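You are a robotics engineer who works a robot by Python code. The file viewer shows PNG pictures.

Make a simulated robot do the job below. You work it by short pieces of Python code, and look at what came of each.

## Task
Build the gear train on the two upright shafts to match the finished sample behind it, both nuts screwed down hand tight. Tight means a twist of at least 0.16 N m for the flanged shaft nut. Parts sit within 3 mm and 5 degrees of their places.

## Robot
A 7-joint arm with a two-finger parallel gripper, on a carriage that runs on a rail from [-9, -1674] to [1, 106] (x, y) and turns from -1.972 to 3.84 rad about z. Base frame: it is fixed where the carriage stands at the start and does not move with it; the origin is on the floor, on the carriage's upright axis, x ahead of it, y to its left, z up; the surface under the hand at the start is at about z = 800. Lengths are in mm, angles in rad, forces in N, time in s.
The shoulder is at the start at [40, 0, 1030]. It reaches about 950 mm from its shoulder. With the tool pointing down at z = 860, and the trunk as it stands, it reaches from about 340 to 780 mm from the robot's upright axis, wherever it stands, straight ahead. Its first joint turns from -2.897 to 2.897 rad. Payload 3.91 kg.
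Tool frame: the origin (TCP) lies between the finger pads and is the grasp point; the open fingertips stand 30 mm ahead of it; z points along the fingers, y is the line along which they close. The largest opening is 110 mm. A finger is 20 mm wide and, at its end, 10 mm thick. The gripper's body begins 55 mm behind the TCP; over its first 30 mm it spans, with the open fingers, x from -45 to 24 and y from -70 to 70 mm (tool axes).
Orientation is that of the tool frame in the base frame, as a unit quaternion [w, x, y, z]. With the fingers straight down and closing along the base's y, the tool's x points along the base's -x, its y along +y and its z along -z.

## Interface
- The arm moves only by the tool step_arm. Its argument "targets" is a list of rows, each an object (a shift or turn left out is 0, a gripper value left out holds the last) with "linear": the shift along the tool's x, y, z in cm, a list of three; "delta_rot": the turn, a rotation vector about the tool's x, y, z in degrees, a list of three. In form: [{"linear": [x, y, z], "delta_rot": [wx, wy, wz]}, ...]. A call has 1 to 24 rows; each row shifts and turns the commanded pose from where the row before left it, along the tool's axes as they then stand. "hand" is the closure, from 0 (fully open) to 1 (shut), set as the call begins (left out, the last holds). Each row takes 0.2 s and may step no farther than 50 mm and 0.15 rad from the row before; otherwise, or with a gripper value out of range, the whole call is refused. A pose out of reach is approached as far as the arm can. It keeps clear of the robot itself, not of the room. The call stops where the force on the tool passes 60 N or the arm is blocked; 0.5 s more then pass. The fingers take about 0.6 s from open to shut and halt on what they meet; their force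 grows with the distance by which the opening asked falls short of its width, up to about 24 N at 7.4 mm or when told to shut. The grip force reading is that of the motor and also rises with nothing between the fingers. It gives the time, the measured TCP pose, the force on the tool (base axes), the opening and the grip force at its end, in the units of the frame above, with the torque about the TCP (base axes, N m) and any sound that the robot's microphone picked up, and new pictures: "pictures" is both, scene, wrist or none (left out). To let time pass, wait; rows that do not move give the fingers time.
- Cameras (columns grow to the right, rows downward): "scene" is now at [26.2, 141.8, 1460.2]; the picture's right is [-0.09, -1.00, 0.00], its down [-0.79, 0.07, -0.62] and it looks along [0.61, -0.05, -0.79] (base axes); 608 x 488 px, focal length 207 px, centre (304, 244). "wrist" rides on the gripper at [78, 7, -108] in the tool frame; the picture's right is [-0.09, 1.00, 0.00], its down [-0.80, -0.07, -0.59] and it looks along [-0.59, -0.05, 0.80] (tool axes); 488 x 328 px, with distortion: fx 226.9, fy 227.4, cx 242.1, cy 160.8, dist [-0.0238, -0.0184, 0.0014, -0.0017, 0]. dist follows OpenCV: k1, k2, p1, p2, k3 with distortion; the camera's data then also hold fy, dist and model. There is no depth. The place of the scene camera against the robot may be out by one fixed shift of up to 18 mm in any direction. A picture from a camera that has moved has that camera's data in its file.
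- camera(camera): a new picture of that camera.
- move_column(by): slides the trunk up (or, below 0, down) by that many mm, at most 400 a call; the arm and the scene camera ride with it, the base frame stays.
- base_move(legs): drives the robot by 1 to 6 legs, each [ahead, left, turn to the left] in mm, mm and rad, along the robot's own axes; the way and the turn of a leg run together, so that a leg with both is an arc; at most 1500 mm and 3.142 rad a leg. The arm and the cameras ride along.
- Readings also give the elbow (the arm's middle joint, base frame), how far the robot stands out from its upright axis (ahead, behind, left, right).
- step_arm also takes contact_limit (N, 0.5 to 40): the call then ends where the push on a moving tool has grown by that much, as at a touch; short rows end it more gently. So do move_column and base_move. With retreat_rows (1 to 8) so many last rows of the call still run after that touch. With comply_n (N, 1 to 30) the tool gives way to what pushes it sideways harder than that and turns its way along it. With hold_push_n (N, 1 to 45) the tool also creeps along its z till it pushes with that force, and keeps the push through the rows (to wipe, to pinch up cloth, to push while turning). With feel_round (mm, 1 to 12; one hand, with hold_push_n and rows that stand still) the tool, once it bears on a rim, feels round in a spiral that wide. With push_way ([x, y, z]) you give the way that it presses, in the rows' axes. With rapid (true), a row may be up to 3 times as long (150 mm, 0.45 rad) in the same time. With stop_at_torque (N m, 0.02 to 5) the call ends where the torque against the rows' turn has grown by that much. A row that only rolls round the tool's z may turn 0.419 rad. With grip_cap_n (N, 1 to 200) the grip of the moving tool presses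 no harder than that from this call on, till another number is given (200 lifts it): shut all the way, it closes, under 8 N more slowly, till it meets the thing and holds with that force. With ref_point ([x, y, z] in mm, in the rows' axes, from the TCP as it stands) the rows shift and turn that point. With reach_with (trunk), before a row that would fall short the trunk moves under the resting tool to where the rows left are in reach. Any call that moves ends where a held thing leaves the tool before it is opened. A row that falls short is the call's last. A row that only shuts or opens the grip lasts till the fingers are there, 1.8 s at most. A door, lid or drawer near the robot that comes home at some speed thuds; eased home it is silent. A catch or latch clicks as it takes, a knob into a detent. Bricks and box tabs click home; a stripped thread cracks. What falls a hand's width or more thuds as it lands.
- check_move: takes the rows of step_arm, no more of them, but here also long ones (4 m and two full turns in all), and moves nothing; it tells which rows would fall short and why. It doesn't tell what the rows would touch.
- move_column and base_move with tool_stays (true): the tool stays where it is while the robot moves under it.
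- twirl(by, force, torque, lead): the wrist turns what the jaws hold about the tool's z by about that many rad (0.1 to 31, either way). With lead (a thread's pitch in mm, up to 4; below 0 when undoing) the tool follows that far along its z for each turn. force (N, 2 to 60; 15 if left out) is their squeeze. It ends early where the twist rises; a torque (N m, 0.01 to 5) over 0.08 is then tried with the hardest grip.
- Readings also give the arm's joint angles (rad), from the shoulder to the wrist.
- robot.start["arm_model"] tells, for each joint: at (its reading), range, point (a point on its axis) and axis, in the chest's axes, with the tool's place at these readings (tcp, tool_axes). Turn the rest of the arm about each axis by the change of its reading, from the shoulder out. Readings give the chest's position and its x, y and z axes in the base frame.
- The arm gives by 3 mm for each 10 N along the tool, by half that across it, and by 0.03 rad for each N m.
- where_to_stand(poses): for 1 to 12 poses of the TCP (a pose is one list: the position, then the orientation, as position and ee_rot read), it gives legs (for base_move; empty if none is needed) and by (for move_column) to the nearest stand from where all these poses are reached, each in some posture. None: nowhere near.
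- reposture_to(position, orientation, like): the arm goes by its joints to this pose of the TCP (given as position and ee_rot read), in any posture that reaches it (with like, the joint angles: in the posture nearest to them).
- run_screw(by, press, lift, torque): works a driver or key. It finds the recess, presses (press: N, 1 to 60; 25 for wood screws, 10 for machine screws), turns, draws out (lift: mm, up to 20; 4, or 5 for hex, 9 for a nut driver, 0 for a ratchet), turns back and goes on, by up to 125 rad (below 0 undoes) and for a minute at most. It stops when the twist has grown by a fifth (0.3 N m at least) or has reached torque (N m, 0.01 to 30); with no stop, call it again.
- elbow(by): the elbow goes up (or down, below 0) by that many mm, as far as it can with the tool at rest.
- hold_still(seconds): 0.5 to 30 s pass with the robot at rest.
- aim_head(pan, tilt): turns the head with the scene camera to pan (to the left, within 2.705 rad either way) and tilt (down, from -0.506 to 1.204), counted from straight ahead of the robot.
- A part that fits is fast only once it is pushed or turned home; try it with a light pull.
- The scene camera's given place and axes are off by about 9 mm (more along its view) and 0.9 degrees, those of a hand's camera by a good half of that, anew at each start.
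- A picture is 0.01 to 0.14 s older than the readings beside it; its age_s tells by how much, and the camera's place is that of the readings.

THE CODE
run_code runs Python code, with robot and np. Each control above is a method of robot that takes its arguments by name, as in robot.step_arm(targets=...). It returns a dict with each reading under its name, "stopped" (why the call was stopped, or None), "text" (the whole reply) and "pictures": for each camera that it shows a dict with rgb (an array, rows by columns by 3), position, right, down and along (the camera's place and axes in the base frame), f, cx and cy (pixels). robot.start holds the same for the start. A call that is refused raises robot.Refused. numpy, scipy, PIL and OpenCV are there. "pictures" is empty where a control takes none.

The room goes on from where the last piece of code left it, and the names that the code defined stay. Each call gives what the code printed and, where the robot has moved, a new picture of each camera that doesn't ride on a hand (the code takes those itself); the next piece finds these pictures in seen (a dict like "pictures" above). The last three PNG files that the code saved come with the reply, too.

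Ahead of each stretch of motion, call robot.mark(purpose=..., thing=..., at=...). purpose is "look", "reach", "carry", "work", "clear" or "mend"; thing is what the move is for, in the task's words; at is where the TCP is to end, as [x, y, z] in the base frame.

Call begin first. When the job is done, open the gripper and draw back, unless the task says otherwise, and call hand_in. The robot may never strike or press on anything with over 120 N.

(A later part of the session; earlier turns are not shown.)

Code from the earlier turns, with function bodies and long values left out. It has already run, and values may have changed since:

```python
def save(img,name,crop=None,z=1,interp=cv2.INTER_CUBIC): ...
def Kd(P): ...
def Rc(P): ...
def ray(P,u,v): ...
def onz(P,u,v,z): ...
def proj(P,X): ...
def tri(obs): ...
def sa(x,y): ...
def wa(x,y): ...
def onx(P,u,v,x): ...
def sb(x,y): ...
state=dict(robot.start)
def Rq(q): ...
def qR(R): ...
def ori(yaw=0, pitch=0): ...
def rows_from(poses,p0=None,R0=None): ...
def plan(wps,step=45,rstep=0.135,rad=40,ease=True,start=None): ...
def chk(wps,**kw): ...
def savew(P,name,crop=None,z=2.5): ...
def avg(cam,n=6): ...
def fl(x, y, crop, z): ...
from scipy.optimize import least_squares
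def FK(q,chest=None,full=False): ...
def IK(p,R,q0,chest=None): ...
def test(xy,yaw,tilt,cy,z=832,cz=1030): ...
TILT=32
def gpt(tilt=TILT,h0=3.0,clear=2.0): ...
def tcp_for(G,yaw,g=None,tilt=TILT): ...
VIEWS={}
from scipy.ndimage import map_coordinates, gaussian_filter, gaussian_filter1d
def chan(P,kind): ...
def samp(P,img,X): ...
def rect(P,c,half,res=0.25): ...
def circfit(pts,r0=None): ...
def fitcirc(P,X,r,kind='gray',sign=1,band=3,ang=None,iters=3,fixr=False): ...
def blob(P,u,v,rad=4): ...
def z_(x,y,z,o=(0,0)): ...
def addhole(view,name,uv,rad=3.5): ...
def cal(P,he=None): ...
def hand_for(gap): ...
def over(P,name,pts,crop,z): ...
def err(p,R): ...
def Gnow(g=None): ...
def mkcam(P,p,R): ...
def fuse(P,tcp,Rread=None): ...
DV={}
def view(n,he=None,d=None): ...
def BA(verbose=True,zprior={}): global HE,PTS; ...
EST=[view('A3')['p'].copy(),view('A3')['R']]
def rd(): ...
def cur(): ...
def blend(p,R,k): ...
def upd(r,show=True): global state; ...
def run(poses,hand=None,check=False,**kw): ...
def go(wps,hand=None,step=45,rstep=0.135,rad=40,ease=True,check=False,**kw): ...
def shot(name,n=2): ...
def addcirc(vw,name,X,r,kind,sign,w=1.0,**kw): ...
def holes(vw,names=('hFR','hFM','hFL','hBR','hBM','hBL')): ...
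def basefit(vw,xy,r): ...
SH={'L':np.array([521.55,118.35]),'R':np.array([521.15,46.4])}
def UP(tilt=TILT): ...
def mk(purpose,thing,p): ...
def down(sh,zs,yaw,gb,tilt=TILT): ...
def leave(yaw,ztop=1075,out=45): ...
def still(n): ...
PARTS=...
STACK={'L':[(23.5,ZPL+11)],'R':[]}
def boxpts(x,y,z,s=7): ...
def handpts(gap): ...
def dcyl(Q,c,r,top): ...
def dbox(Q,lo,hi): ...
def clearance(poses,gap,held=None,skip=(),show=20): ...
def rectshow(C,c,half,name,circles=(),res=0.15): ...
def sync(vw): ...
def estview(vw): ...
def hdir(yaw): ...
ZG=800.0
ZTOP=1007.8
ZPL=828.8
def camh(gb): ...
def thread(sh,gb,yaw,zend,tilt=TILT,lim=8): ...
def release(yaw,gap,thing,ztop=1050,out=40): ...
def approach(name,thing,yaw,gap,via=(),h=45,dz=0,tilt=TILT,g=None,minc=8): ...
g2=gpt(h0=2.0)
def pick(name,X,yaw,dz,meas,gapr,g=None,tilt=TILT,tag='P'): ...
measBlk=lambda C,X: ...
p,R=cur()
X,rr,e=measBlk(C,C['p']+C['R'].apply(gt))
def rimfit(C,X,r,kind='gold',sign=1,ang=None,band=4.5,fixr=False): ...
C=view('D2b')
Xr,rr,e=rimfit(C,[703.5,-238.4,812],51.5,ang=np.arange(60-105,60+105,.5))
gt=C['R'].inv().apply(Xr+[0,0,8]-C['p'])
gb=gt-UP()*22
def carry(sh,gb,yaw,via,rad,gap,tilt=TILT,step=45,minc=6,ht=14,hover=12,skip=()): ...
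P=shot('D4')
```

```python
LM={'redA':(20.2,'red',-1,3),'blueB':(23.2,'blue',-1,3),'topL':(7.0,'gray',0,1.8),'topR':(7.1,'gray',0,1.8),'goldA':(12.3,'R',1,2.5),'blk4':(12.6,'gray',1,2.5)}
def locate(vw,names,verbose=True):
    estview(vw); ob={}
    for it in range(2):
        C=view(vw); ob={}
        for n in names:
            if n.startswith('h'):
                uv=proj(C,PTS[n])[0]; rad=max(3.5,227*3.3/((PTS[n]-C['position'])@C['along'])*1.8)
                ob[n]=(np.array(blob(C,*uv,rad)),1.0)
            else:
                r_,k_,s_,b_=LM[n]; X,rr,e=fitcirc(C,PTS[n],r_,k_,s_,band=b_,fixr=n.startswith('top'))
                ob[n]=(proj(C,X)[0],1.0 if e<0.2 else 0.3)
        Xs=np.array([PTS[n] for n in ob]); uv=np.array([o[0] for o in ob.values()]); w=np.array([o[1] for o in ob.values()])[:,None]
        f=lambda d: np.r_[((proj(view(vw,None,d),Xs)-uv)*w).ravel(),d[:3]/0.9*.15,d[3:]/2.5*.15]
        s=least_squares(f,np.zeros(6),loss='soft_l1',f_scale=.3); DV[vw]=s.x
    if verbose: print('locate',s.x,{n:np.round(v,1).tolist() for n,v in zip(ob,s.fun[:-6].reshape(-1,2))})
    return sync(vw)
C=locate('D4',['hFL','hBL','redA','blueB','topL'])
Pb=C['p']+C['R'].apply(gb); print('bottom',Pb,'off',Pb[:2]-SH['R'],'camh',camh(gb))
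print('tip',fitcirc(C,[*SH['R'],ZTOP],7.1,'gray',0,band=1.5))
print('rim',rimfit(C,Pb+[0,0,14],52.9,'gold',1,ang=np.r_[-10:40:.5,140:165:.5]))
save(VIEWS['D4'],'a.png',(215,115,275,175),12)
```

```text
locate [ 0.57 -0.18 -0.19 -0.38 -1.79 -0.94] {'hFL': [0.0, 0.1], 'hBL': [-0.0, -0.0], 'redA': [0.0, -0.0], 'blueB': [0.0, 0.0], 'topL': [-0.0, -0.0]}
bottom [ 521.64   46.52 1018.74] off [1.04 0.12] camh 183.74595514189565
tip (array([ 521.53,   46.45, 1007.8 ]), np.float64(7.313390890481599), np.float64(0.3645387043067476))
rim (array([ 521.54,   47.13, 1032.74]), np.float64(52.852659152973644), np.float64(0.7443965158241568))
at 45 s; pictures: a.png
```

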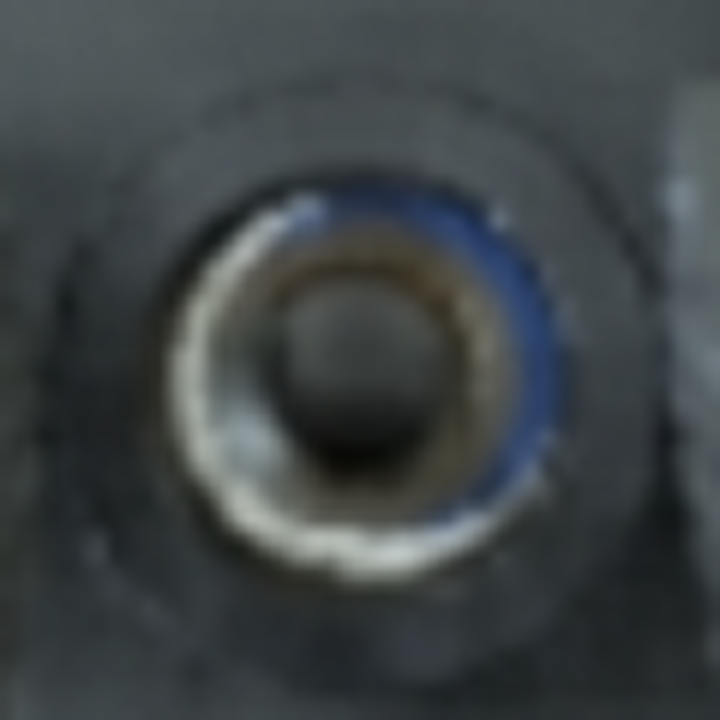

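```python
def seat(sh,gb,yaw,zs,tilt=TILT,over=3,lim=3):
    z0=(cur()[0]+cur()[1].apply(gb))[2]
    r=run(down(sh,np.arange(z0-2,zs-over-.1,-2),yaw,gb,tilt),contact_limit=lim)
    p,R=rd(); print('part bottom at',(p+R.apply(gb)),'expected',zs); return r
ok=thread('R',gb,-90,840.8+5)
if ok: r=seat('R',gb,-90,840.8,over=2)
```

```text
t 46.9 p [520.3, 38.1, 1028.4] F [-0.4, 0.0, -7.9] T [-0.07, 0.0, 0.03] gap 36.8 gf 24.1 q [-0.34, 0.41, -0.6, 1.82, 0.81, 1.27, 0.96] stop None
   read-cmd [-0.4   0.08  1.07] [ 0.02 -0.13 -0.12]
t 49.3 p [519.5, 38.9, 894.9] F [3.2, 1.7, -8.2] T [-0.05, -0.06, -0.01] gap 36.8 gf 23.7 q [-0.27, 0.62, -0.52, 1.92, 1.01, 1.08, 0.69] stop None
   read-cmd [-1.2   0.88 -0.43] [ 0.02 -0.13 -0.12]
t 50.3 p [519.7, 37.9, 893.9] F [0.4, 0.5, -8.2] T [-0.06, 0.02, -0.01] gap 36.8 gf 23.7 q [-0.26, 0.63, -0.52, 1.92, 1.01, 1.08, 0.69] stop stopped in row 2: the force on the tool changed by as much as was asked; the commanded pose now lies on the row's line, as far along as the tool got
  >> ["stopped in row 2: the force on the tool changed by as much as was asked; the commanded pose now lies on the row's line, as far along as the tool got"]
   read-cmd [-1.   -0.12  4.7 ] [ 0.02 -0.13 -0.12]
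part bottom at [519.73  46.3  844.38] expected 840.8
at 50 s; pictures: scene
```

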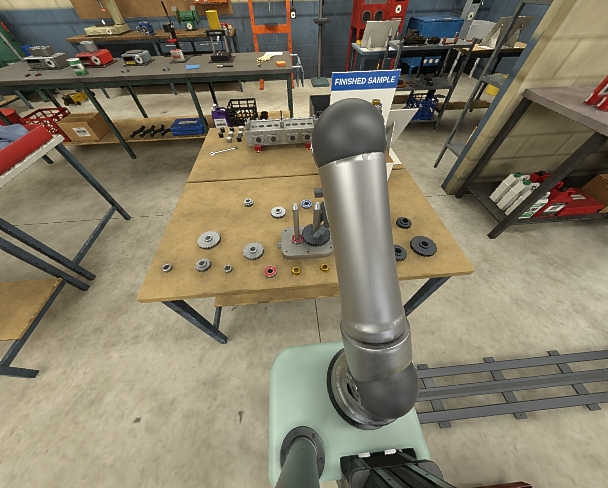

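```python
STACK['R']=[(53.5,840.8+14),(18.5,862.8)]
PARTS['goldB'][:2]=PTS['goldB'][:2]; PARTS['goldA'][:2]=PTS['goldA'][:2]
w=leave(-90,935,70); mk('clear','largest black gear on the right shaft',w[1][0])
poses=still(2)+plan([(w[0][0],w[0][1],10),(np.array([505,-60,930.]),w[1][1],45),tcp_for([*PARTS['goldB'][:2],ZG+50],-90)])
b=clearance(poses,76); print(len(poses))
r=run(poses[:6],hand=hand_for(76)) if False else None
```

```text
clear: {'body-shaftR': (5.0, 0), 'fin-stackR': (8.3, 1)}
7
at 50 s; pictures: none, as the robot has not moved
```

```python
mk('clear','largest black gear on the right shaft',poses[-1][0])
poses=still(2)+plan([(w[0][0],w[0][1],10),(np.array([508,-55,935.]),w[1][1],45),tcp_for([*PARTS['goldB'][:2],ZG+55],-90)],step=32)
b=clearance(poses,76)
r=run(poses,hand=hand_for(76),check=True)
P=shot('E1'); save(P,'a.png',None,2.5)
C=estview('E1')
measGold=lambda C,X: fitcirc(C,X,12.6,'R',1,band=2.5)
X,rr,e=measGold(C,PTS['goldB']); print(X,rr,e,rimfit(C,X,27,'R',-1,band=3))
```

```text
clear: {'body-shaftR': (5.0, 0), 'fin-stackR': (8.3, 1)}
t 52.8 p [502.5, -88.9, 890.0] F [-0.1, 0.9, -0.9] T [0.04, 0.0, -0.01] gap 75.5 gf 0.1 q [-0.04, 0.69, -0.59, 1.86, 0.93, 1.22, 0.51] stop None
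   read-cmd [-0.52 -1.52  2.26] [ 0.1  -0.06 -0.1 ]
[502.3  -76.66 814.52] 12.21598490573653 0.10700668178308703 (array([502.36, -76.47, 814.52]), np.float64(26.28834821701378), np.float64(1.4341113250229327))
at 53 s; pictures: scene, a.png
```

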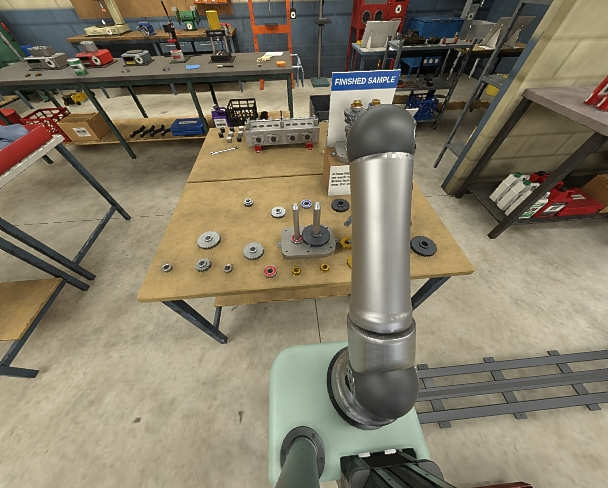

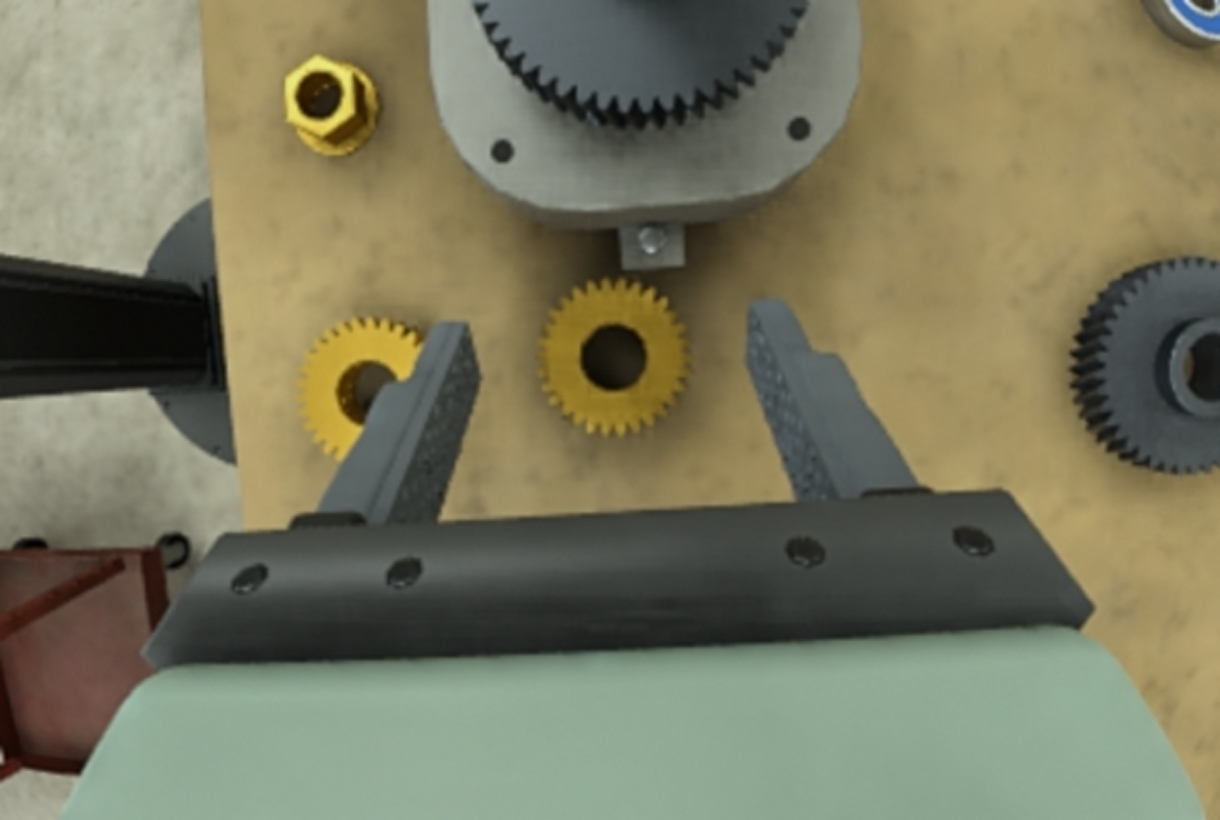

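```python
C=locate('E1',['hFR','hBR','blk4'][:2])
for z in (853,855,857): print(z,rimfit(C,[*SH['R'],z],51.7,'gray',1,ang=np.r_[-150:-130:.5,-50:-20:.5]))
X,rr,e=measGold(C,PTS['goldB'])
g2=gpt(h0=2.0)
mk('reach','brass hub',tcp_for([*X[:2],ZG],-90,g2)[0])
gt=pick('goldB',X,-90,0.3,measGold,(48,60),g2,tag='E2')
gt[1]=-0.1; gb=gt-UP()*17
mk('carry','brass hub over the first black gear',tcp_for([*SH['R'],865],-90,gb)[0])
r=carry('R',gb,-90,[(504,-74,900,-90),(516,-20,1036,-90,40)],28.5,57,ht=17,skip=('plate',))
P=shot('E3'); save(P,'a.png',None,2)
C=locate('E3',['hFL','hBL','redA','blueB','topL'])
X,rr,e=rimfit(C,C['p']+C['R'].apply(gt),26.5,'gold',-1,band=3); print(X,rr,e,'pred',C['p']+C['R'].apply(gt),'off',X[:2]-SH['R'],'camh',camh(gb))
```

```text
locate [ 0.55 -0.59  1.09  0.34 -0.65 -0.1 ] {'hFR': [-0.0, 0.0], 'hBR': [0.1, -0.0]}
853 (array([519.79,  40.56, 853.  ]), np.float64(51.16698469186078), np.float64(0.27321728660875877))
855 (array([519.66,  39.04, 855.  ]), np.float64(50.489533411700556), np.float64(0.2576693961466887))
857 (array([519.53,  37.6 , 857.  ]), np.float64(49.856789007973376), np.float64(0.27124477739311104))
t 54.2 p [502.5, -84.5, 833.7] F [0.0, -0.3, 0.1] T [0.0, -0.01, 0.0] gap 75.5 gf 0.1 q [-0.01, 0.79, -0.52, 1.86, 1.0, 1.14, 0.43] stop None
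   read-cmd [-0.37  2.14  0.66] [-0.05 -0.1   0.06]
part [502.01 -77.6  814.52] 12.32 0.2 G [502.6  -76.3  800.34]
t 55.1 p [504.4, -84.7, 833.0] F [-1.0, 0.5, 0.1] T [0.0, -0.05, 0.01] gap 55.2 gf 24.2 q [-0.01, 0.8, -0.52, 1.86, 0.99, 1.14, 0.43] stop None
   read-cmd [ 2.44  2.3  -0.09] [0.21 0.16 0.27]
gripped [502.84 -76.88 814.52] 12.4 0.19 in tool [-1.85 -0.15 20.63]
clear: {'part-shaftR': (15.7, 6)}
8 rows
t 57.2 p [521.4, 36.5, 1055.9] F [-0.3, -0.5, -2.5] T [0.01, -0.02, -0.01] gap 55.2 gf 23.6 q [-0.33, 0.38, -0.59, 1.78, 0.77, 1.31, 1.02] stop None
   read-cmd [ 0.7  -0.53  0.62] [-0.31  0.11  0.2 ]
locate [ 0.43  0.43 -1.1  -1.17  0.87 -0.35] {'hFL': [0.0, -0.0], 'hBL': [0.1, -0.1], 'redA': [0.0, 0.1], 'blueB': [-0.1, 0.0], 'topL': [0.0, -0.0]}
[ 521.63   47.1  1035.92] 26.493085512440565 1.5044722691149701 pred [ 521.19   46.52 1035.92] off [1.03 0.7 ] camh 169.69647967815618
at 57 s; pictures: scene, a.png
```

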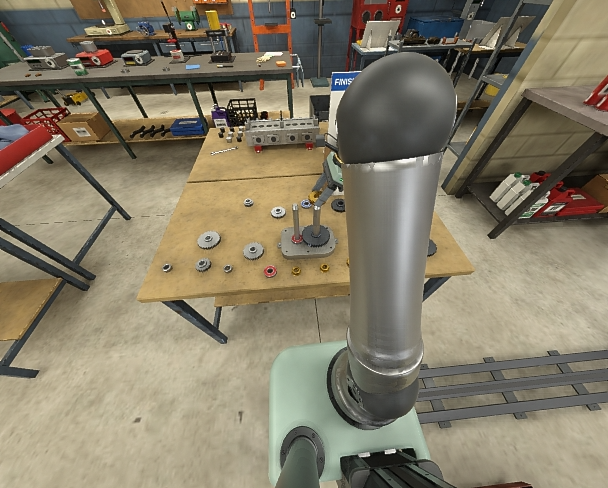

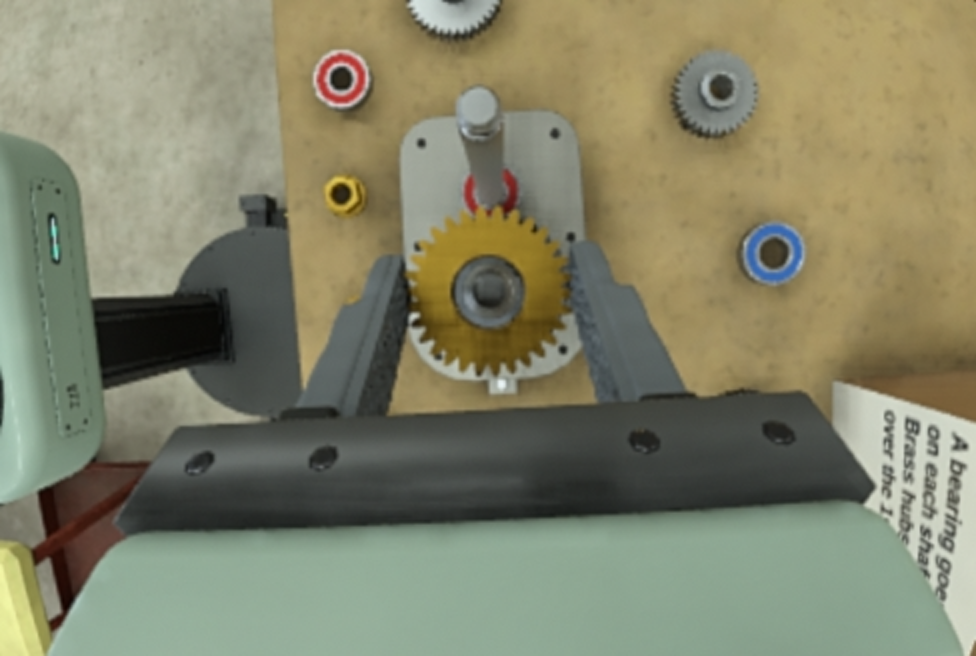

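```python
def leave_to(yaw,gap,thing,target,via=(),step=42,minc=3):
    p,R=cur(); w=[(p+[0,0,12],R,8)]+list(via)+[target]
    poses=still(2)+plan(w,step=step); b=clearance(poses,gap,show=12); print(len(poses),'rows')
    assert min(v[0] for v in b.values())>minc
    return poses
ok=thread('R',gb,-90,862.8+2.5)
assert ok
STACK['R']+=[(28.5,879.8)]
r=release(-90,108,'brass hub on the right shaft',ztop=945,out=75)
r=approach('blk1','second black gear',-90,110,via=[(np.array([475,-290,945.]),ori(-90,-32),70)],h=45)
P=shot('F1'); save(P,'a.png',None,2)
C=estview('F1'); X,rr,e=measBlk(C,[*PARTS['blk1'][:2],820]); print(X,rr,e,rimfit(C,[*X[:2],812],47,ang=np.arange(-15,195,.5)))
```

```text
t 59.4 p [520.8, 37.1, 1014.2] F [2.5, -0.6, -1.0] T [-0.02, -0.11, -0.02] gap 55.2 gf 23.8 q [-0.33, 0.43, -0.6, 1.84, 0.83, 1.25, 0.92] stop None
   read-cmd [0.1  0.07 0.92] [ 0.2  -0.16 -0.04]
t 61.8 p [520.4, 37.9, 900.7] F [3.5, 3.2, -1.2] T [0.06, -0.1, -0.01] gap 55.2 gf 23.9 q [-0.26, 0.61, -0.52, 1.92, 1.0, 1.1, 0.7] stop None
   read-cmd [-0.3   0.87 -0.08] [ 0.26 -0.1   0.06]
clear: {'body-shaftR': (5.8, 0)}
t 64.4 p [519.5, -36.7, 945.2] F [0.4, 0.6, 0.6] T [0.01, -0.01, 0.01] gap 107.7 gf 0.0 q [-0.15, 0.58, -0.58, 1.84, 0.88, 1.24, 0.7] stop None
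   read-cmd [-1.11  1.01  0.2 ] [-0.05  0.01  0.06]
clear: {}
10 rows
t 66.7 p [456.8, -378.2, 877.1] F [0.3, 0.0, -0.3] T [0.0, 0.02, -0.01] gap 107.7 gf 0.1 q [0.52, 1.02, -0.62, 1.26, 0.79, 1.58, 0.3] stop None
   read-cmd [-0.61  0.04 -0.64] [0.   0.11 0.2 ]
[ 456.89 -367.84  820.  ] 12.486465904965335 0.10556577622474883 (array([ 457.28, -367.81,  812.  ]), np.float64(46.984674001921306), np.float64(0.4499490447586254))
at 67 s; pictures: scene, a.png
```

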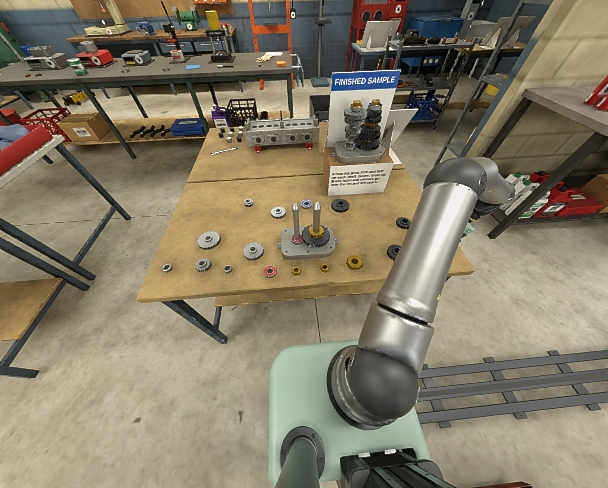

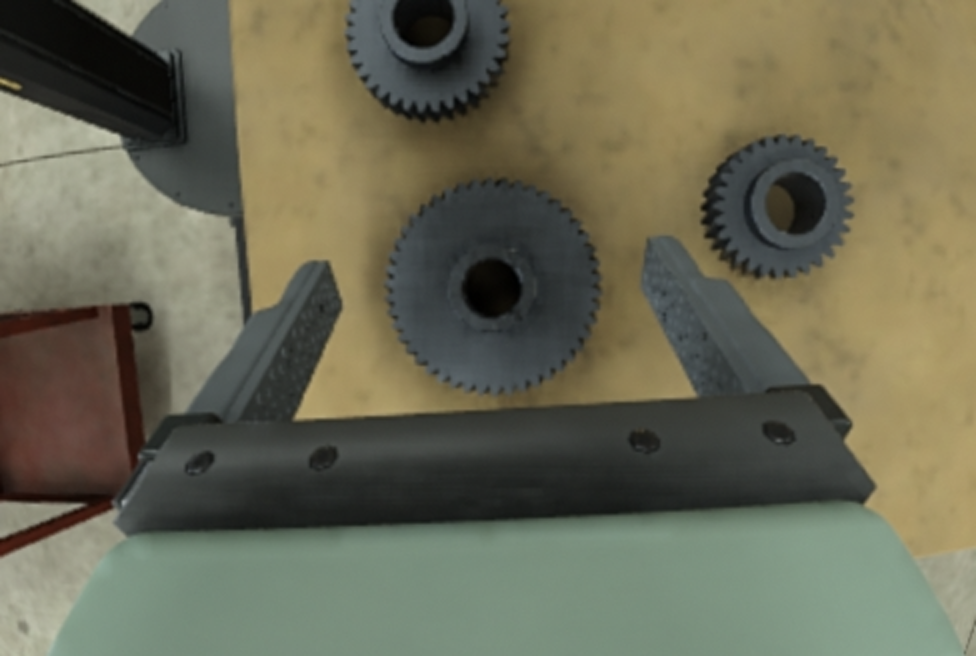

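```python
def measRim(r,yaw,half=75,kind='gold',sign=1):
    def m(C,X):
        a=yaw+180; X=np.array(X,float)
        Xr,rr,e=rimfit(C,X-[0,0,8],r,kind,sign,ang=np.arange(a-half,a+half,.5)); return Xr+[0,0,8],rr,e
    return m
for n,xy in (('blk5',z_(793,200,2)),('blk2',z_(423,17,2))):
    Xn,rr,e=fitcirc(C,onz(C,*xy,820),12.7,'gray',0,band=2); print(n,Xn,rr,e); 
X=np.array([457.1,-367.8,820])
def meas2(r,yaw):
    def m(C,X):
        a,ra,ea=measBlk(C,X); b,rb,eb=measRim(r,yaw,85)(C,X); print('   bore',a,round(ra,1),'rim',b,round(rb,1)); return (a+b)/2,rb,eb
    return m
gt=pick('blk1',X,-90,0.3,meas2(47,-90),(88,99),g2,tag='F2')
gt[1]=-0.1; gb=gt-UP()*22
mk('carry','second black gear onto the right shaft',tcp_for([*SH['R'],882],-90,gb)[0])
r=carry('R',gb,-90,[(459,-360,880,-90,50),(510,-50,1038,-90,45)],48,95,step=42)
def over_shaft(tag,lms,sh,gt,gb,z=2):
    P=shot(tag); save(P,'a.png',None,z)
    C=locate(tag,lms); Pb=C['p']+C['R'].apply(gb); print('bottom',Pb,'off',Pb[:2]-SH[sh],'camh',camh(gb)); return C
C=over_shaft('F3',['redA','blueB','topL'],'R',gt,gb)
```

```text
blk5 [ 584.87 -340.98  820.  ] 12.764888357569573 0.19659574137686953
blk2 [ 436.62 -254.47  820.  ] 12.857301088634303 0.10592972803512524
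t 67.8 p [456.0, -377.3, 833.8] F [0.2, -0.3, 0.3] T [0.02, -0.02, 0.02] gap 107.7 gf 0.0 q [0.52, 1.08, -0.62, 1.27, 0.83, 1.52, 0.27] stop None
   read-cmd [-1.1  -0.08  0.76] [0.02 0.13 0.12]
   bore [ 457.53 -367.9   820.  ] 12.4 rim [ 457.82 -368.    820.  ] 46.5
part [ 457.67 -367.95  820.  ] 46.54 0.76 G [ 456.22 -367.97  800.95]
t 68.8 p [458.1, -377.6, 835.0] F [0.9, -0.7, -0.1] T [0.04, -0.01, 0.0] gap 90.2 gf 23.8 q [0.52, 1.08, -0.62, 1.27, 0.83, 1.52, 0.27] stop None
   read-cmd [ 0.38 -0.23  1.31] [-0.01  0.04  0.16]
   bore [ 457.39 -367.94  820.  ] 12.5 rim [ 457.63 -367.52  820.  ] 46.3
gripped [ 457.51 -367.73  820.  ] 46.34 0.75 in tool [ 0.47 -0.2  17.51]
clear: {'part-shaftR': (18.4, 12), 'part-shaftL': (18.5, 13)}
14 rows
t 72.1 p [521.1, 38.7, 1055.7] F [-0.7, 0.2, -5.7] T [-0.05, 0.03, 0.02] gap 90.2 gf 24.1 q [-0.34, 0.37, -0.6, 1.78, 0.77, 1.31, 1.02] stop None
   read-cmd [ 0.4   1.97 -0.7 ] [-0.33  0.02 -0.08]
locate [ 1.13  0.37 -0.46 -2.35 -0.66 -1.57] {'redA': [0.0, 0.0], 'blueB': [-0.0, 0.0], 'topL': [0.0, -0.0]}
bottom [ 522.29   47.45 1018.98] off [1.69 1.05] camh 170.81646405838438
at 72 s; pictures: scene, a.png
```

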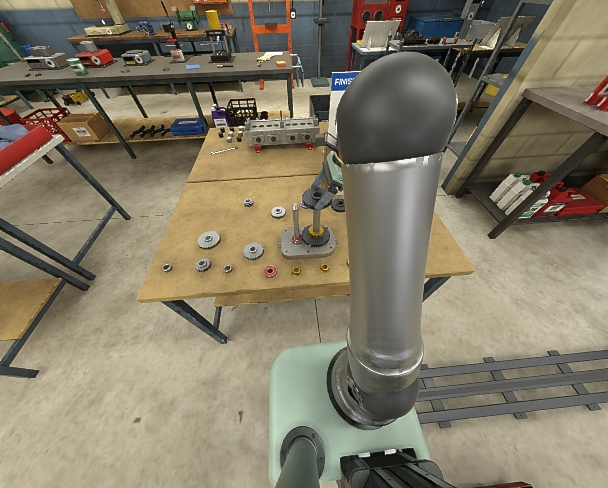

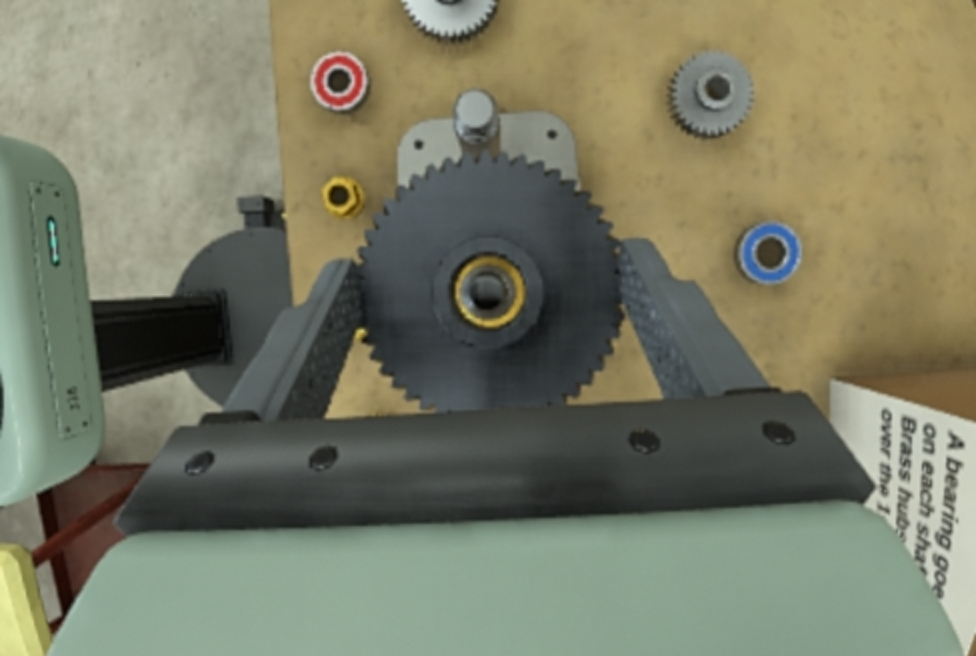

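```python
SH['R']=np.array([520.95,46.5])
PARTS['blk5'][:2]=[584.9,-341.0]; PARTS['blk2'][:2]=[436.6,-254.5]; PARTS['blk4'][:2]=PTS['blk4'][:2]
ok=thread('R',gb,-90,879.8+2.5); assert ok
STACK['R']+=[(47.5,879.8+14),(18.5,901.8)]
r=release(-90,103,'second black gear on the right shaft',ztop=965,out=70)
r=approach('blk4','third black gear',-120,103,via=[(np.array([640,-95,955.]),ori(-108,-32),70)],h=45)
P=shot('G1'); save(P,'a.png',None,2)
C=estview('G1'); X,rr,e=meas2(41,-120)(C,np.array([*PARTS['blk4'][:2],820.])); print(X,rr,e)
```

```text
t 74.2 p [520.1, 37.3, 1013.5] F [-1.4, 2.8, -6.0] T [0.01, 0.01, 0.0] gap 90.2 gf 23.6 q [-0.33, 0.43, -0.6, 1.83, 0.83, 1.25, 0.92] stop None
   read-cmd [-0.95  0.47 -0.9 ] [ 0.28 -0.08 -0.02]
t 76.3 p [519.4, 38.2, 919.3] F [-1.9, 1.9, -4.5] T [0.0, 0.05, 0.04] gap 90.2 gf 24.1 q [-0.26, 0.58, -0.52, 1.91, 0.96, 1.12, 0.74] stop None
   read-cmd [-1.65  1.37  0.4 ] [ 0.36  0.   -0.  ]
clear: {'fin-stackR': (3.6, 0), 'body-shaftR': (5.9, 0)}
t 78.1 p [523.1, -33.5, 966.1] F [-0.1, -0.2, 0.5] T [-0.03, 0.03, -0.01] gap 102.7 gf 0.0 q [-0.18, 0.55, -0.61, 1.82, 0.87, 1.27, 0.73] stop None
   read-cmd [ 2.54 -0.74  1.1 ] [ 0.15 -0.06 -0.1 ]
clear: {}
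7 rows
t 80.0 p [717.9, -104.8, 877.0] F [-0.8, -0.4, -0.9] T [0.0, -0.01, 0.0] gap 102.7 gf 0.0 q [0.01, 1.04, -0.57, 1.19, 1.16, 1.2, 1.22] stop None
   read-cmd [-0.03 -1.35 -0.74] [-0.03  0.35 -0.01]
   bore [724.6  -93.41 820.  ] 12.5 rim [724.38 -93.91 820.  ] 41.1
[724.49 -93.66 820.  ] 41.08994646065009 0.44863990946141286
at 80 s; pictures: scene, a.png
```

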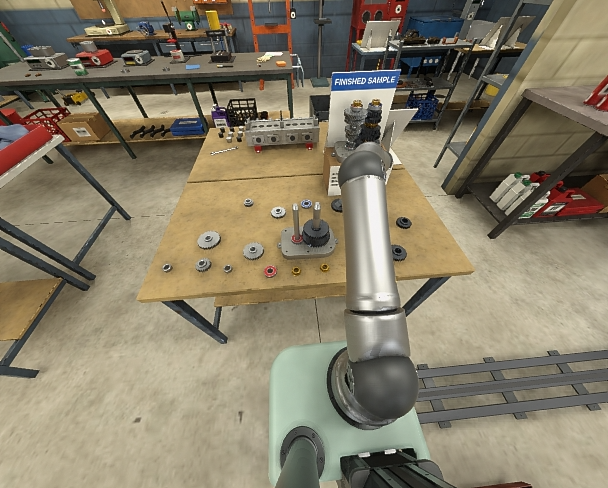

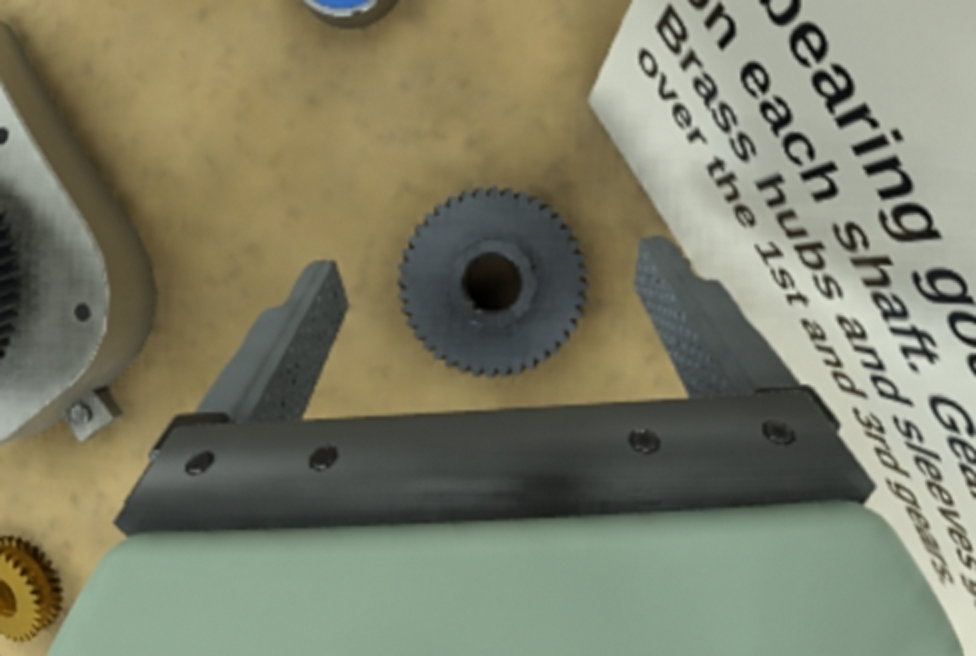

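```python
gt=pick('blk4',X,-120,0.3,meas2(41,-120),(75,87),g2,tag='G2')
gt[1]=-0.1; gb=gt-UP()*22
mk('carry','third black gear onto the right shaft',tcp_for([*SH['R'],904],-90,gb)[0])
r=carry('R',gb,-90,[(718,-92,885,-118,50),(580,-15,1038,-98,45)],42,84,step=42)
C=over_shaft('G3',['hFL','hBL','redA','blueB','topL'],'R',gt,gb)
```

```text
t 81.2 p [719.0, -102.5, 833.2] F [0.1, 0.0, -0.1] T [-0.03, 0.01, -0.01] gap 102.7 gf 0.1 q [0.02, 1.09, -0.54, 1.2, 1.19, 1.14, 1.16] stop None
   read-cmd [-0.78 -0.68  0.16] [-0.13 -0.26  0.09]
   bore [724.01 -94.25 820.  ] 12.7 rim [724.24 -94.62 820.  ] 40.9
part [724.12 -94.44 820.  ] 40.88 0.75 G [723.86 -94.2  800.68]
t 81.9 p [719.1, -102.6, 833.3] F [0.4, -0.5, 0.1] T [-0.06, -0.11, 0.06] gap 78.1 gf 24.0 q [0.02, 1.09, -0.54, 1.2, 1.19, 1.14, 1.16] stop None
  >> ['mean force: [0.01, -0.07, 0.28]']
   read-cmd [ 0.03 -0.27 -0.11] [-0.08 -0.11  0.07]
   bore [723.4  -94.13 820.  ] 12.6 rim [723.67 -94.91 820.  ] 41.0
gripped [723.54 -94.52 820.  ] 40.96 0.75 in tool [ 0.69 -0.02 16.48]
clear: {'part-shaftR': (18.7, 9)}
11 rows
t 84.6 p [524.2, 39.2, 1057.3] F [0.8, -0.3, -5.1] T [-0.07, 0.01, 0.0] gap 78.1 gf 24.4 q [-0.33, 0.38, -0.6, 1.77, 0.78, 1.32, 1.02] stop None
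   read-cmd [3.15 2.02 1.89] [ 0.1  -0.06 -0.1 ]
locate [ 1.5   0.53  0.62  1.65 -1.91 -2.86] {'hFL': [0.2, -0.0], 'hBL': [0.1, 0.0], 'redA': [-0.1, -0.0], 'blueB': [-0.0, 0.0], 'topL': [-0.0, -0.0]}
bottom [ 524.33   47.92 1021.36] off [3.38 1.42] camh 169.82934023760924
at 85 s; pictures: scene, a.png
```

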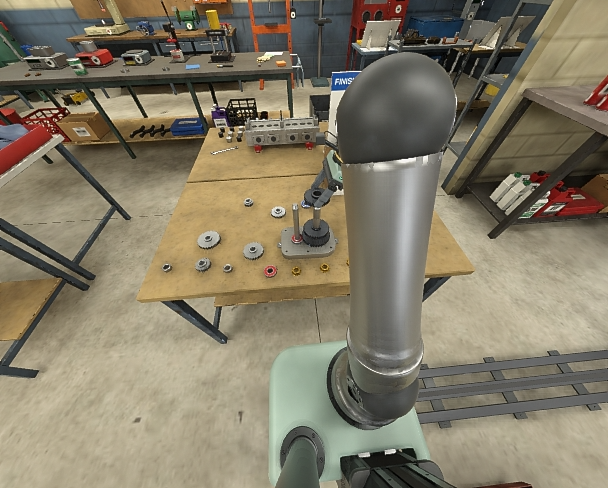

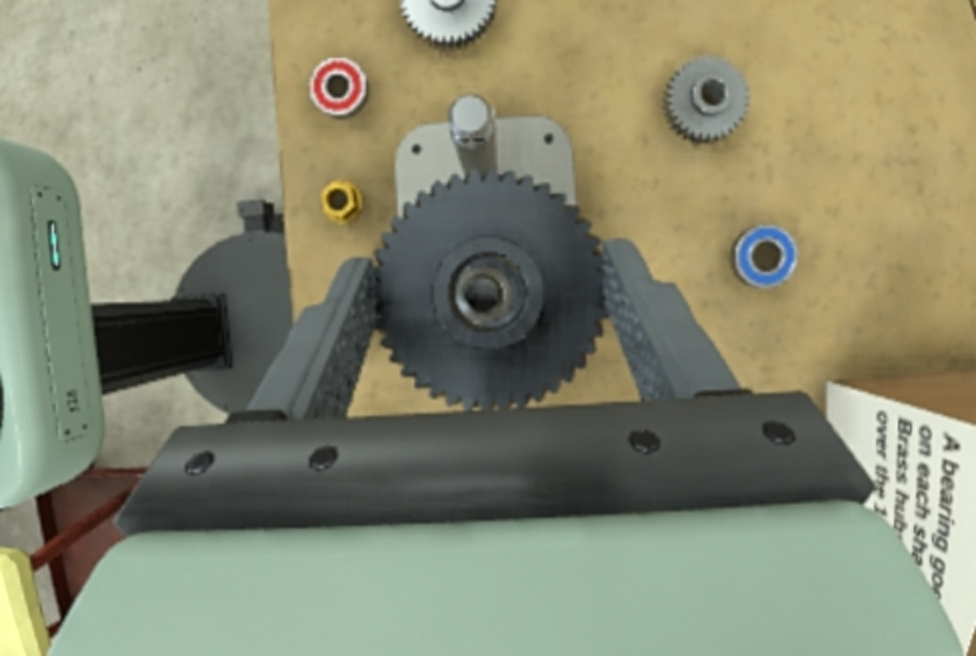

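```python
def thread(sh,gb,yaw,zend,tilt=TILT,lim=9,zin=30):
    z0=(cur()[0]+cur()[1].apply(gb))[2]; z1=max(ZTOP-zin,zend)
    n=int(np.ceil((z0-3-z1)/5)); zs=[z0-3]+list(np.linspace(z0-3,z1,n+1)[1:])
    r=run(down(sh,zs,yaw,gb,tilt),contact_limit=lim)
    F=np.array(r['wrist_force'][:2])
    if r['stopped'] or np.linalg.norm(F)>14: print('HALT'); return False
    if zend<z1-1:
        EST[0][:2]=tcp_for([*SH[sh],z1],yaw,gb,tilt)[0][:2]-(0.18*F if np.linalg.norm(F)>1.5 else 0)
        D=z1-zend; n=int(np.ceil(D/14+1.3)); wts=np.ones(n); wts[0]=.65; wts[-1]=.35
        if n>3: wts[-2]=.7
        r=run(down(sh,z1-np.cumsum(wts)/wts.sum()*D,yaw,gb,tilt))
    return not r['stopped']
ok=thread('R',gb,-90,901.8+2.5); assert ok
STACK['R']+=[(41.5,901.8+14),(18.5,923.8)]
r=release(-90,94,'third black gear on the right shaft',ztop=980,out=70)
r=approach('goldA','second brass hub',-90,76,via=[(np.array([440,-90,965.]),ori(-90,-32),60)],h=45)
P=shot('H1'); save(P,'a.png',None,2)
C=estview('H1'); X,rr,e=measGold(C,PTS['goldA']); print(X,rr,e)
```

```text
t 87.0 p [520.0, 36.2, 1025.0] F [0.5, 1.1, -4.1] T [0.0, -0.02, -0.04] gap 78.1 gf 23.7 q [-0.34, 0.42, -0.61, 1.82, 0.82, 1.28, 0.95] stop stopped in row 10: the force on the tool changed by as much as was asked; the commanded pose now lies on the row's line, as far along as the tool got
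  >> ["stopped in row 10: the force on the tool changed by as much as was asked; the commanded pose now lies on the row's line, as far along as the tool got"]
   read-cmd [-1.05 -0.98 11.59] [-0.15  0.27  0.25]
HALT
Traceback (most recent call last):
  File "code43", line 14, in <module>
    ok=thread('R',gb,-90,901.8+2.5); assert ok
                                            ^^
AssertionError
at 87 s; pictures: scene
```

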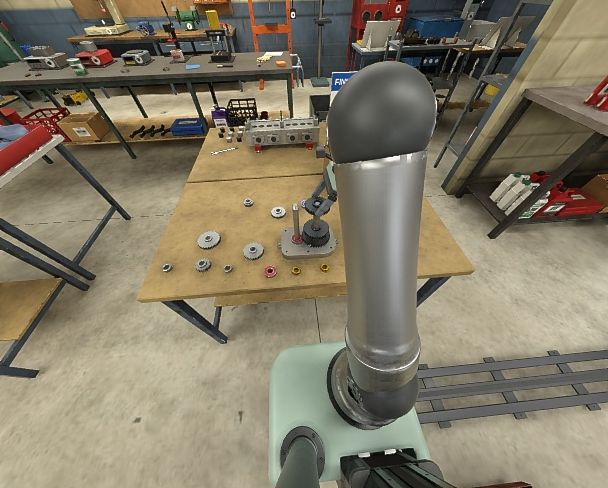

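```python
P=shot('G4'); C=locate('G4',['hFL','hBL','redA','blueB','topL']); Pb=C['p']+C['R'].apply(gb); print('bottom',Pb,'off',Pb[:2]-SH['R'])
print('tip',fitcirc(C,[*SH['R'],ZTOP],7.1,'gray',0,band=1.5))
save(np.hstack([VIEWS[n]['rgb'][70:215,170:325] for n in ('G2b','G3','G4')]),'a.png',None,3.4)
save(VIEWS['G4'],'b.png',(210,110,280,180),12)
```

```text
locate [ 0.54  0.32 -0.19  0.86 -0.98 -1.67] {'hFL': [0.1, -0.1], 'hBL': [0.1, -0.0], 'redA': [-0.0, 0.1], 'blueB': [-0.0, 0.0], 'topL': [-0.0, 0.0]}
bottom [520.48  45.62 989.06] off [-0.47 -0.88]
tip (array([ 520.57,   46.74, 1007.8 ]), np.float64(7.066889437025062), np.float64(0.09003738388941773))
at 87 s; pictures: a.png, b.png
```

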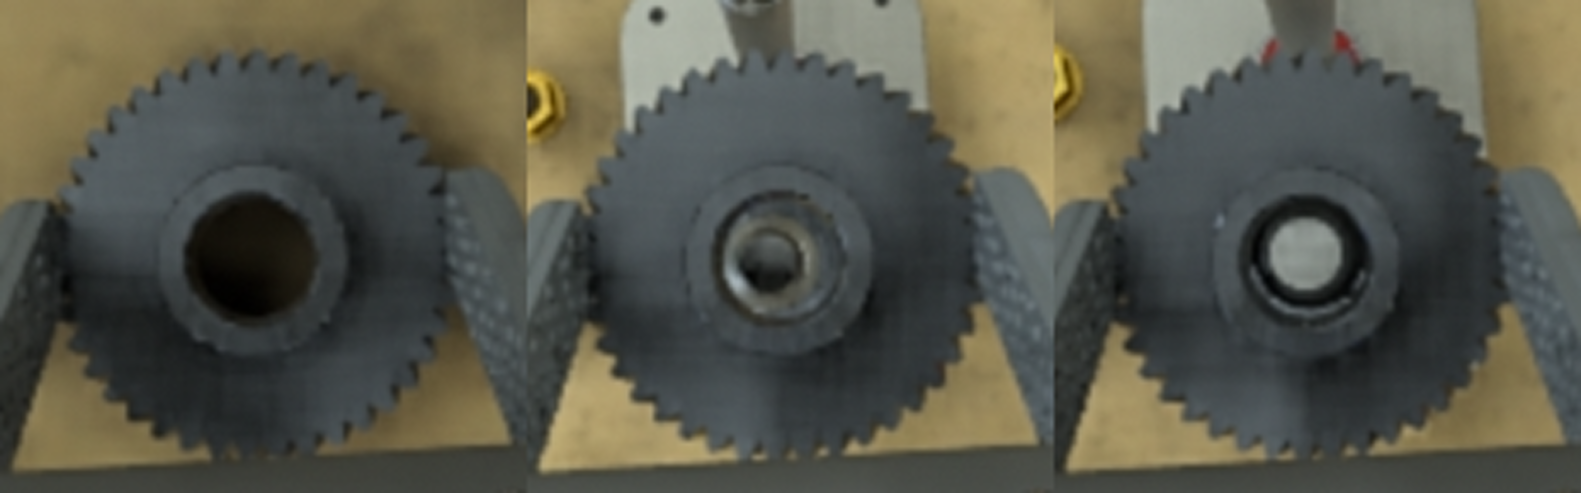

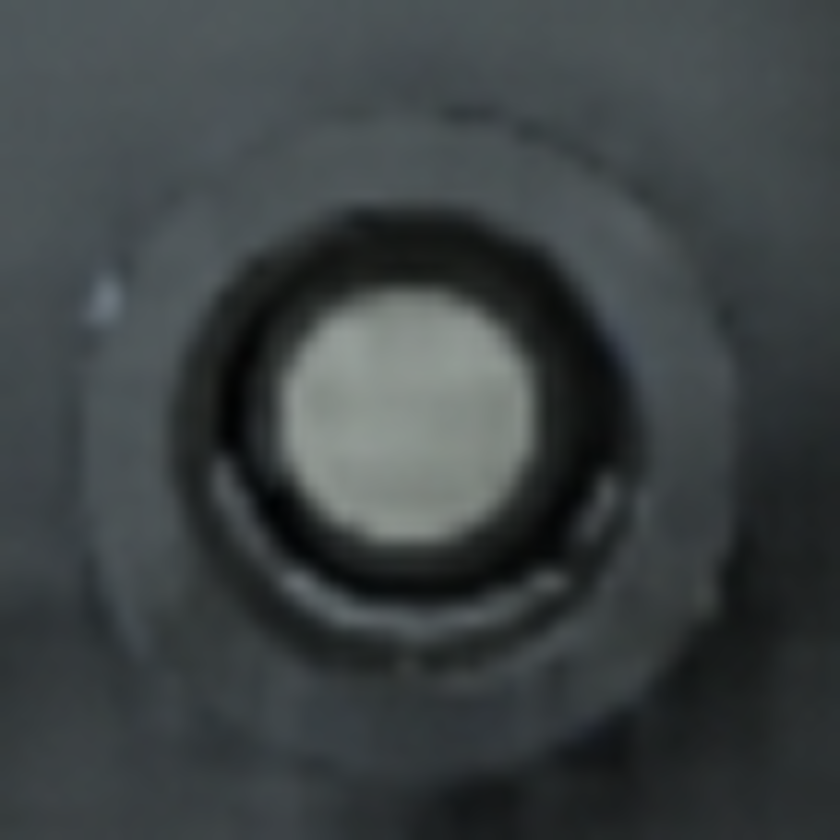

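```python
SH['R']=np.array([520.65,46.7])
z0=Pb[2]
r=run(down('R',[z0+0.8,z0+0.5,z0-2,z0-5,z0-8,z0-12,z0-16,z0-20],-90,gb),contact_limit=10)
P=shot('G5'); save(np.hstack([VIEWS[n]['rgb'][70:215,170:325] for n in ('G3','G4','G5')]),'a.png',None,3.4)
```

```text
t 89.0 p [520.3, 37.8, 1005.7] F [4.5, 0.8, -4.5] T [0.01, -0.08, -0.09] gap 78.2 gf 23.4 q [-0.33, 0.44, -0.6, 1.84, 0.84, 1.24, 0.91] stop None
   read-cmd [-0.45  0.42  1.02] [ 0.02 -0.02  0.08]
at 89 s; pictures: scene, a.png
```

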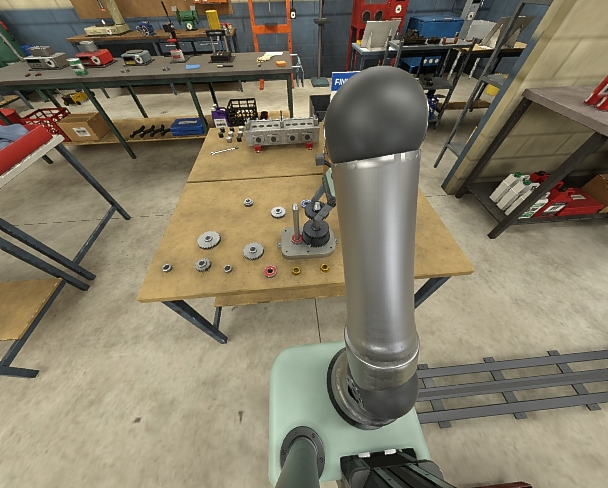

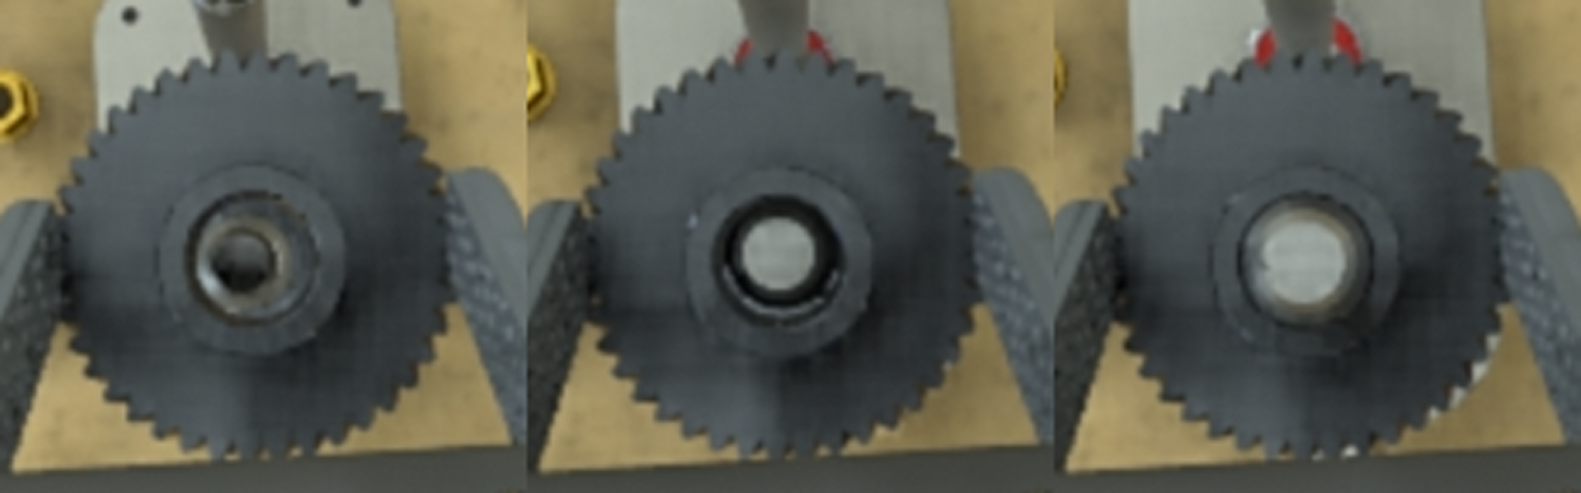

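```python
def slide(sh,gb,yaw,z1,zend,tilt=TILT):
    F=np.array(state['wrist_force'][:2])
    EST[0][:2]=tcp_for([*SH[sh],z1],yaw,gb,tilt)[0][:2]-(0.16*F if np.linalg.norm(F)>1.5 else 0)
    D=z1-zend; n=int(np.ceil(D/14+1.3)); wts=np.ones(n); wts[0]=.65; wts[-1]=.35
    if n>3: wts[-2]=.7
    r=run(down(sh,z1-np.cumsum(wts)/wts.sum()*D,yaw,gb,tilt)); return not r['stopped']
ok=slide('R',gb,-90,z0-20,901.8+2.5); assert ok
STACK['R']+=[(41.5,901.8+14),(18.5,923.8)]
r=release(-90,94,'third black gear on the right shaft',ztop=980,out=70)
r=approach('goldA','second brass hub',-90,76,via=[(np.array([440,-90,965.]),ori(-90,-32),60)],h=45)
P=shot('H1'); save(P,'a.png',None,2)
C=estview('H1'); X,rr,e=measGold(C,PTS['goldA']); print(X,rr,e)
```

```text
t 90.6 p [521.6, 37.7, 939.8] F [3.2, 1.3, -3.4] T [0.03, -0.06, -0.03] gap 78.1 gf 23.7 q [-0.28, 0.54, -0.54, 1.9, 0.93, 1.14, 0.78] stop None
   read-cmd [ 0.85  0.32 -0.11] [0.1  0.06 0.1 ]
clear: {'fin-stackR': (5.2, 1), 'body-shaftR': (5.8, 0)}
t 92.9 p [519.4, -32.8, 979.4] F [-0.8, 0.5, -1.2] T [-0.01, 0.03, -0.01] gap 93.9 gf 0.1 q [-0.17, 0.52, -0.59, 1.82, 0.84, 1.28, 0.76] stop None
   read-cmd [-1.61 -0.28 -0.6 ] [0.07 0.04 0.07]
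clear: {}
6 rows
t 94.6 p [409.6, -93.8, 878.3] F [-0.1, -1.1, -0.4] T [0.0, -0.04, -0.01] gap 75.7 gf 0.0 q [-0.01, 0.58, -0.61, 2.14, 0.91, 1.1, 0.33] stop None
   read-cmd [-0.39  1.07  0.56] [ 0.1  -0.1   0.06]
[409.11 -84.34 814.49] 12.33597365993817 0.10271634298095567
at 95 s; pictures: scene, a.png
```

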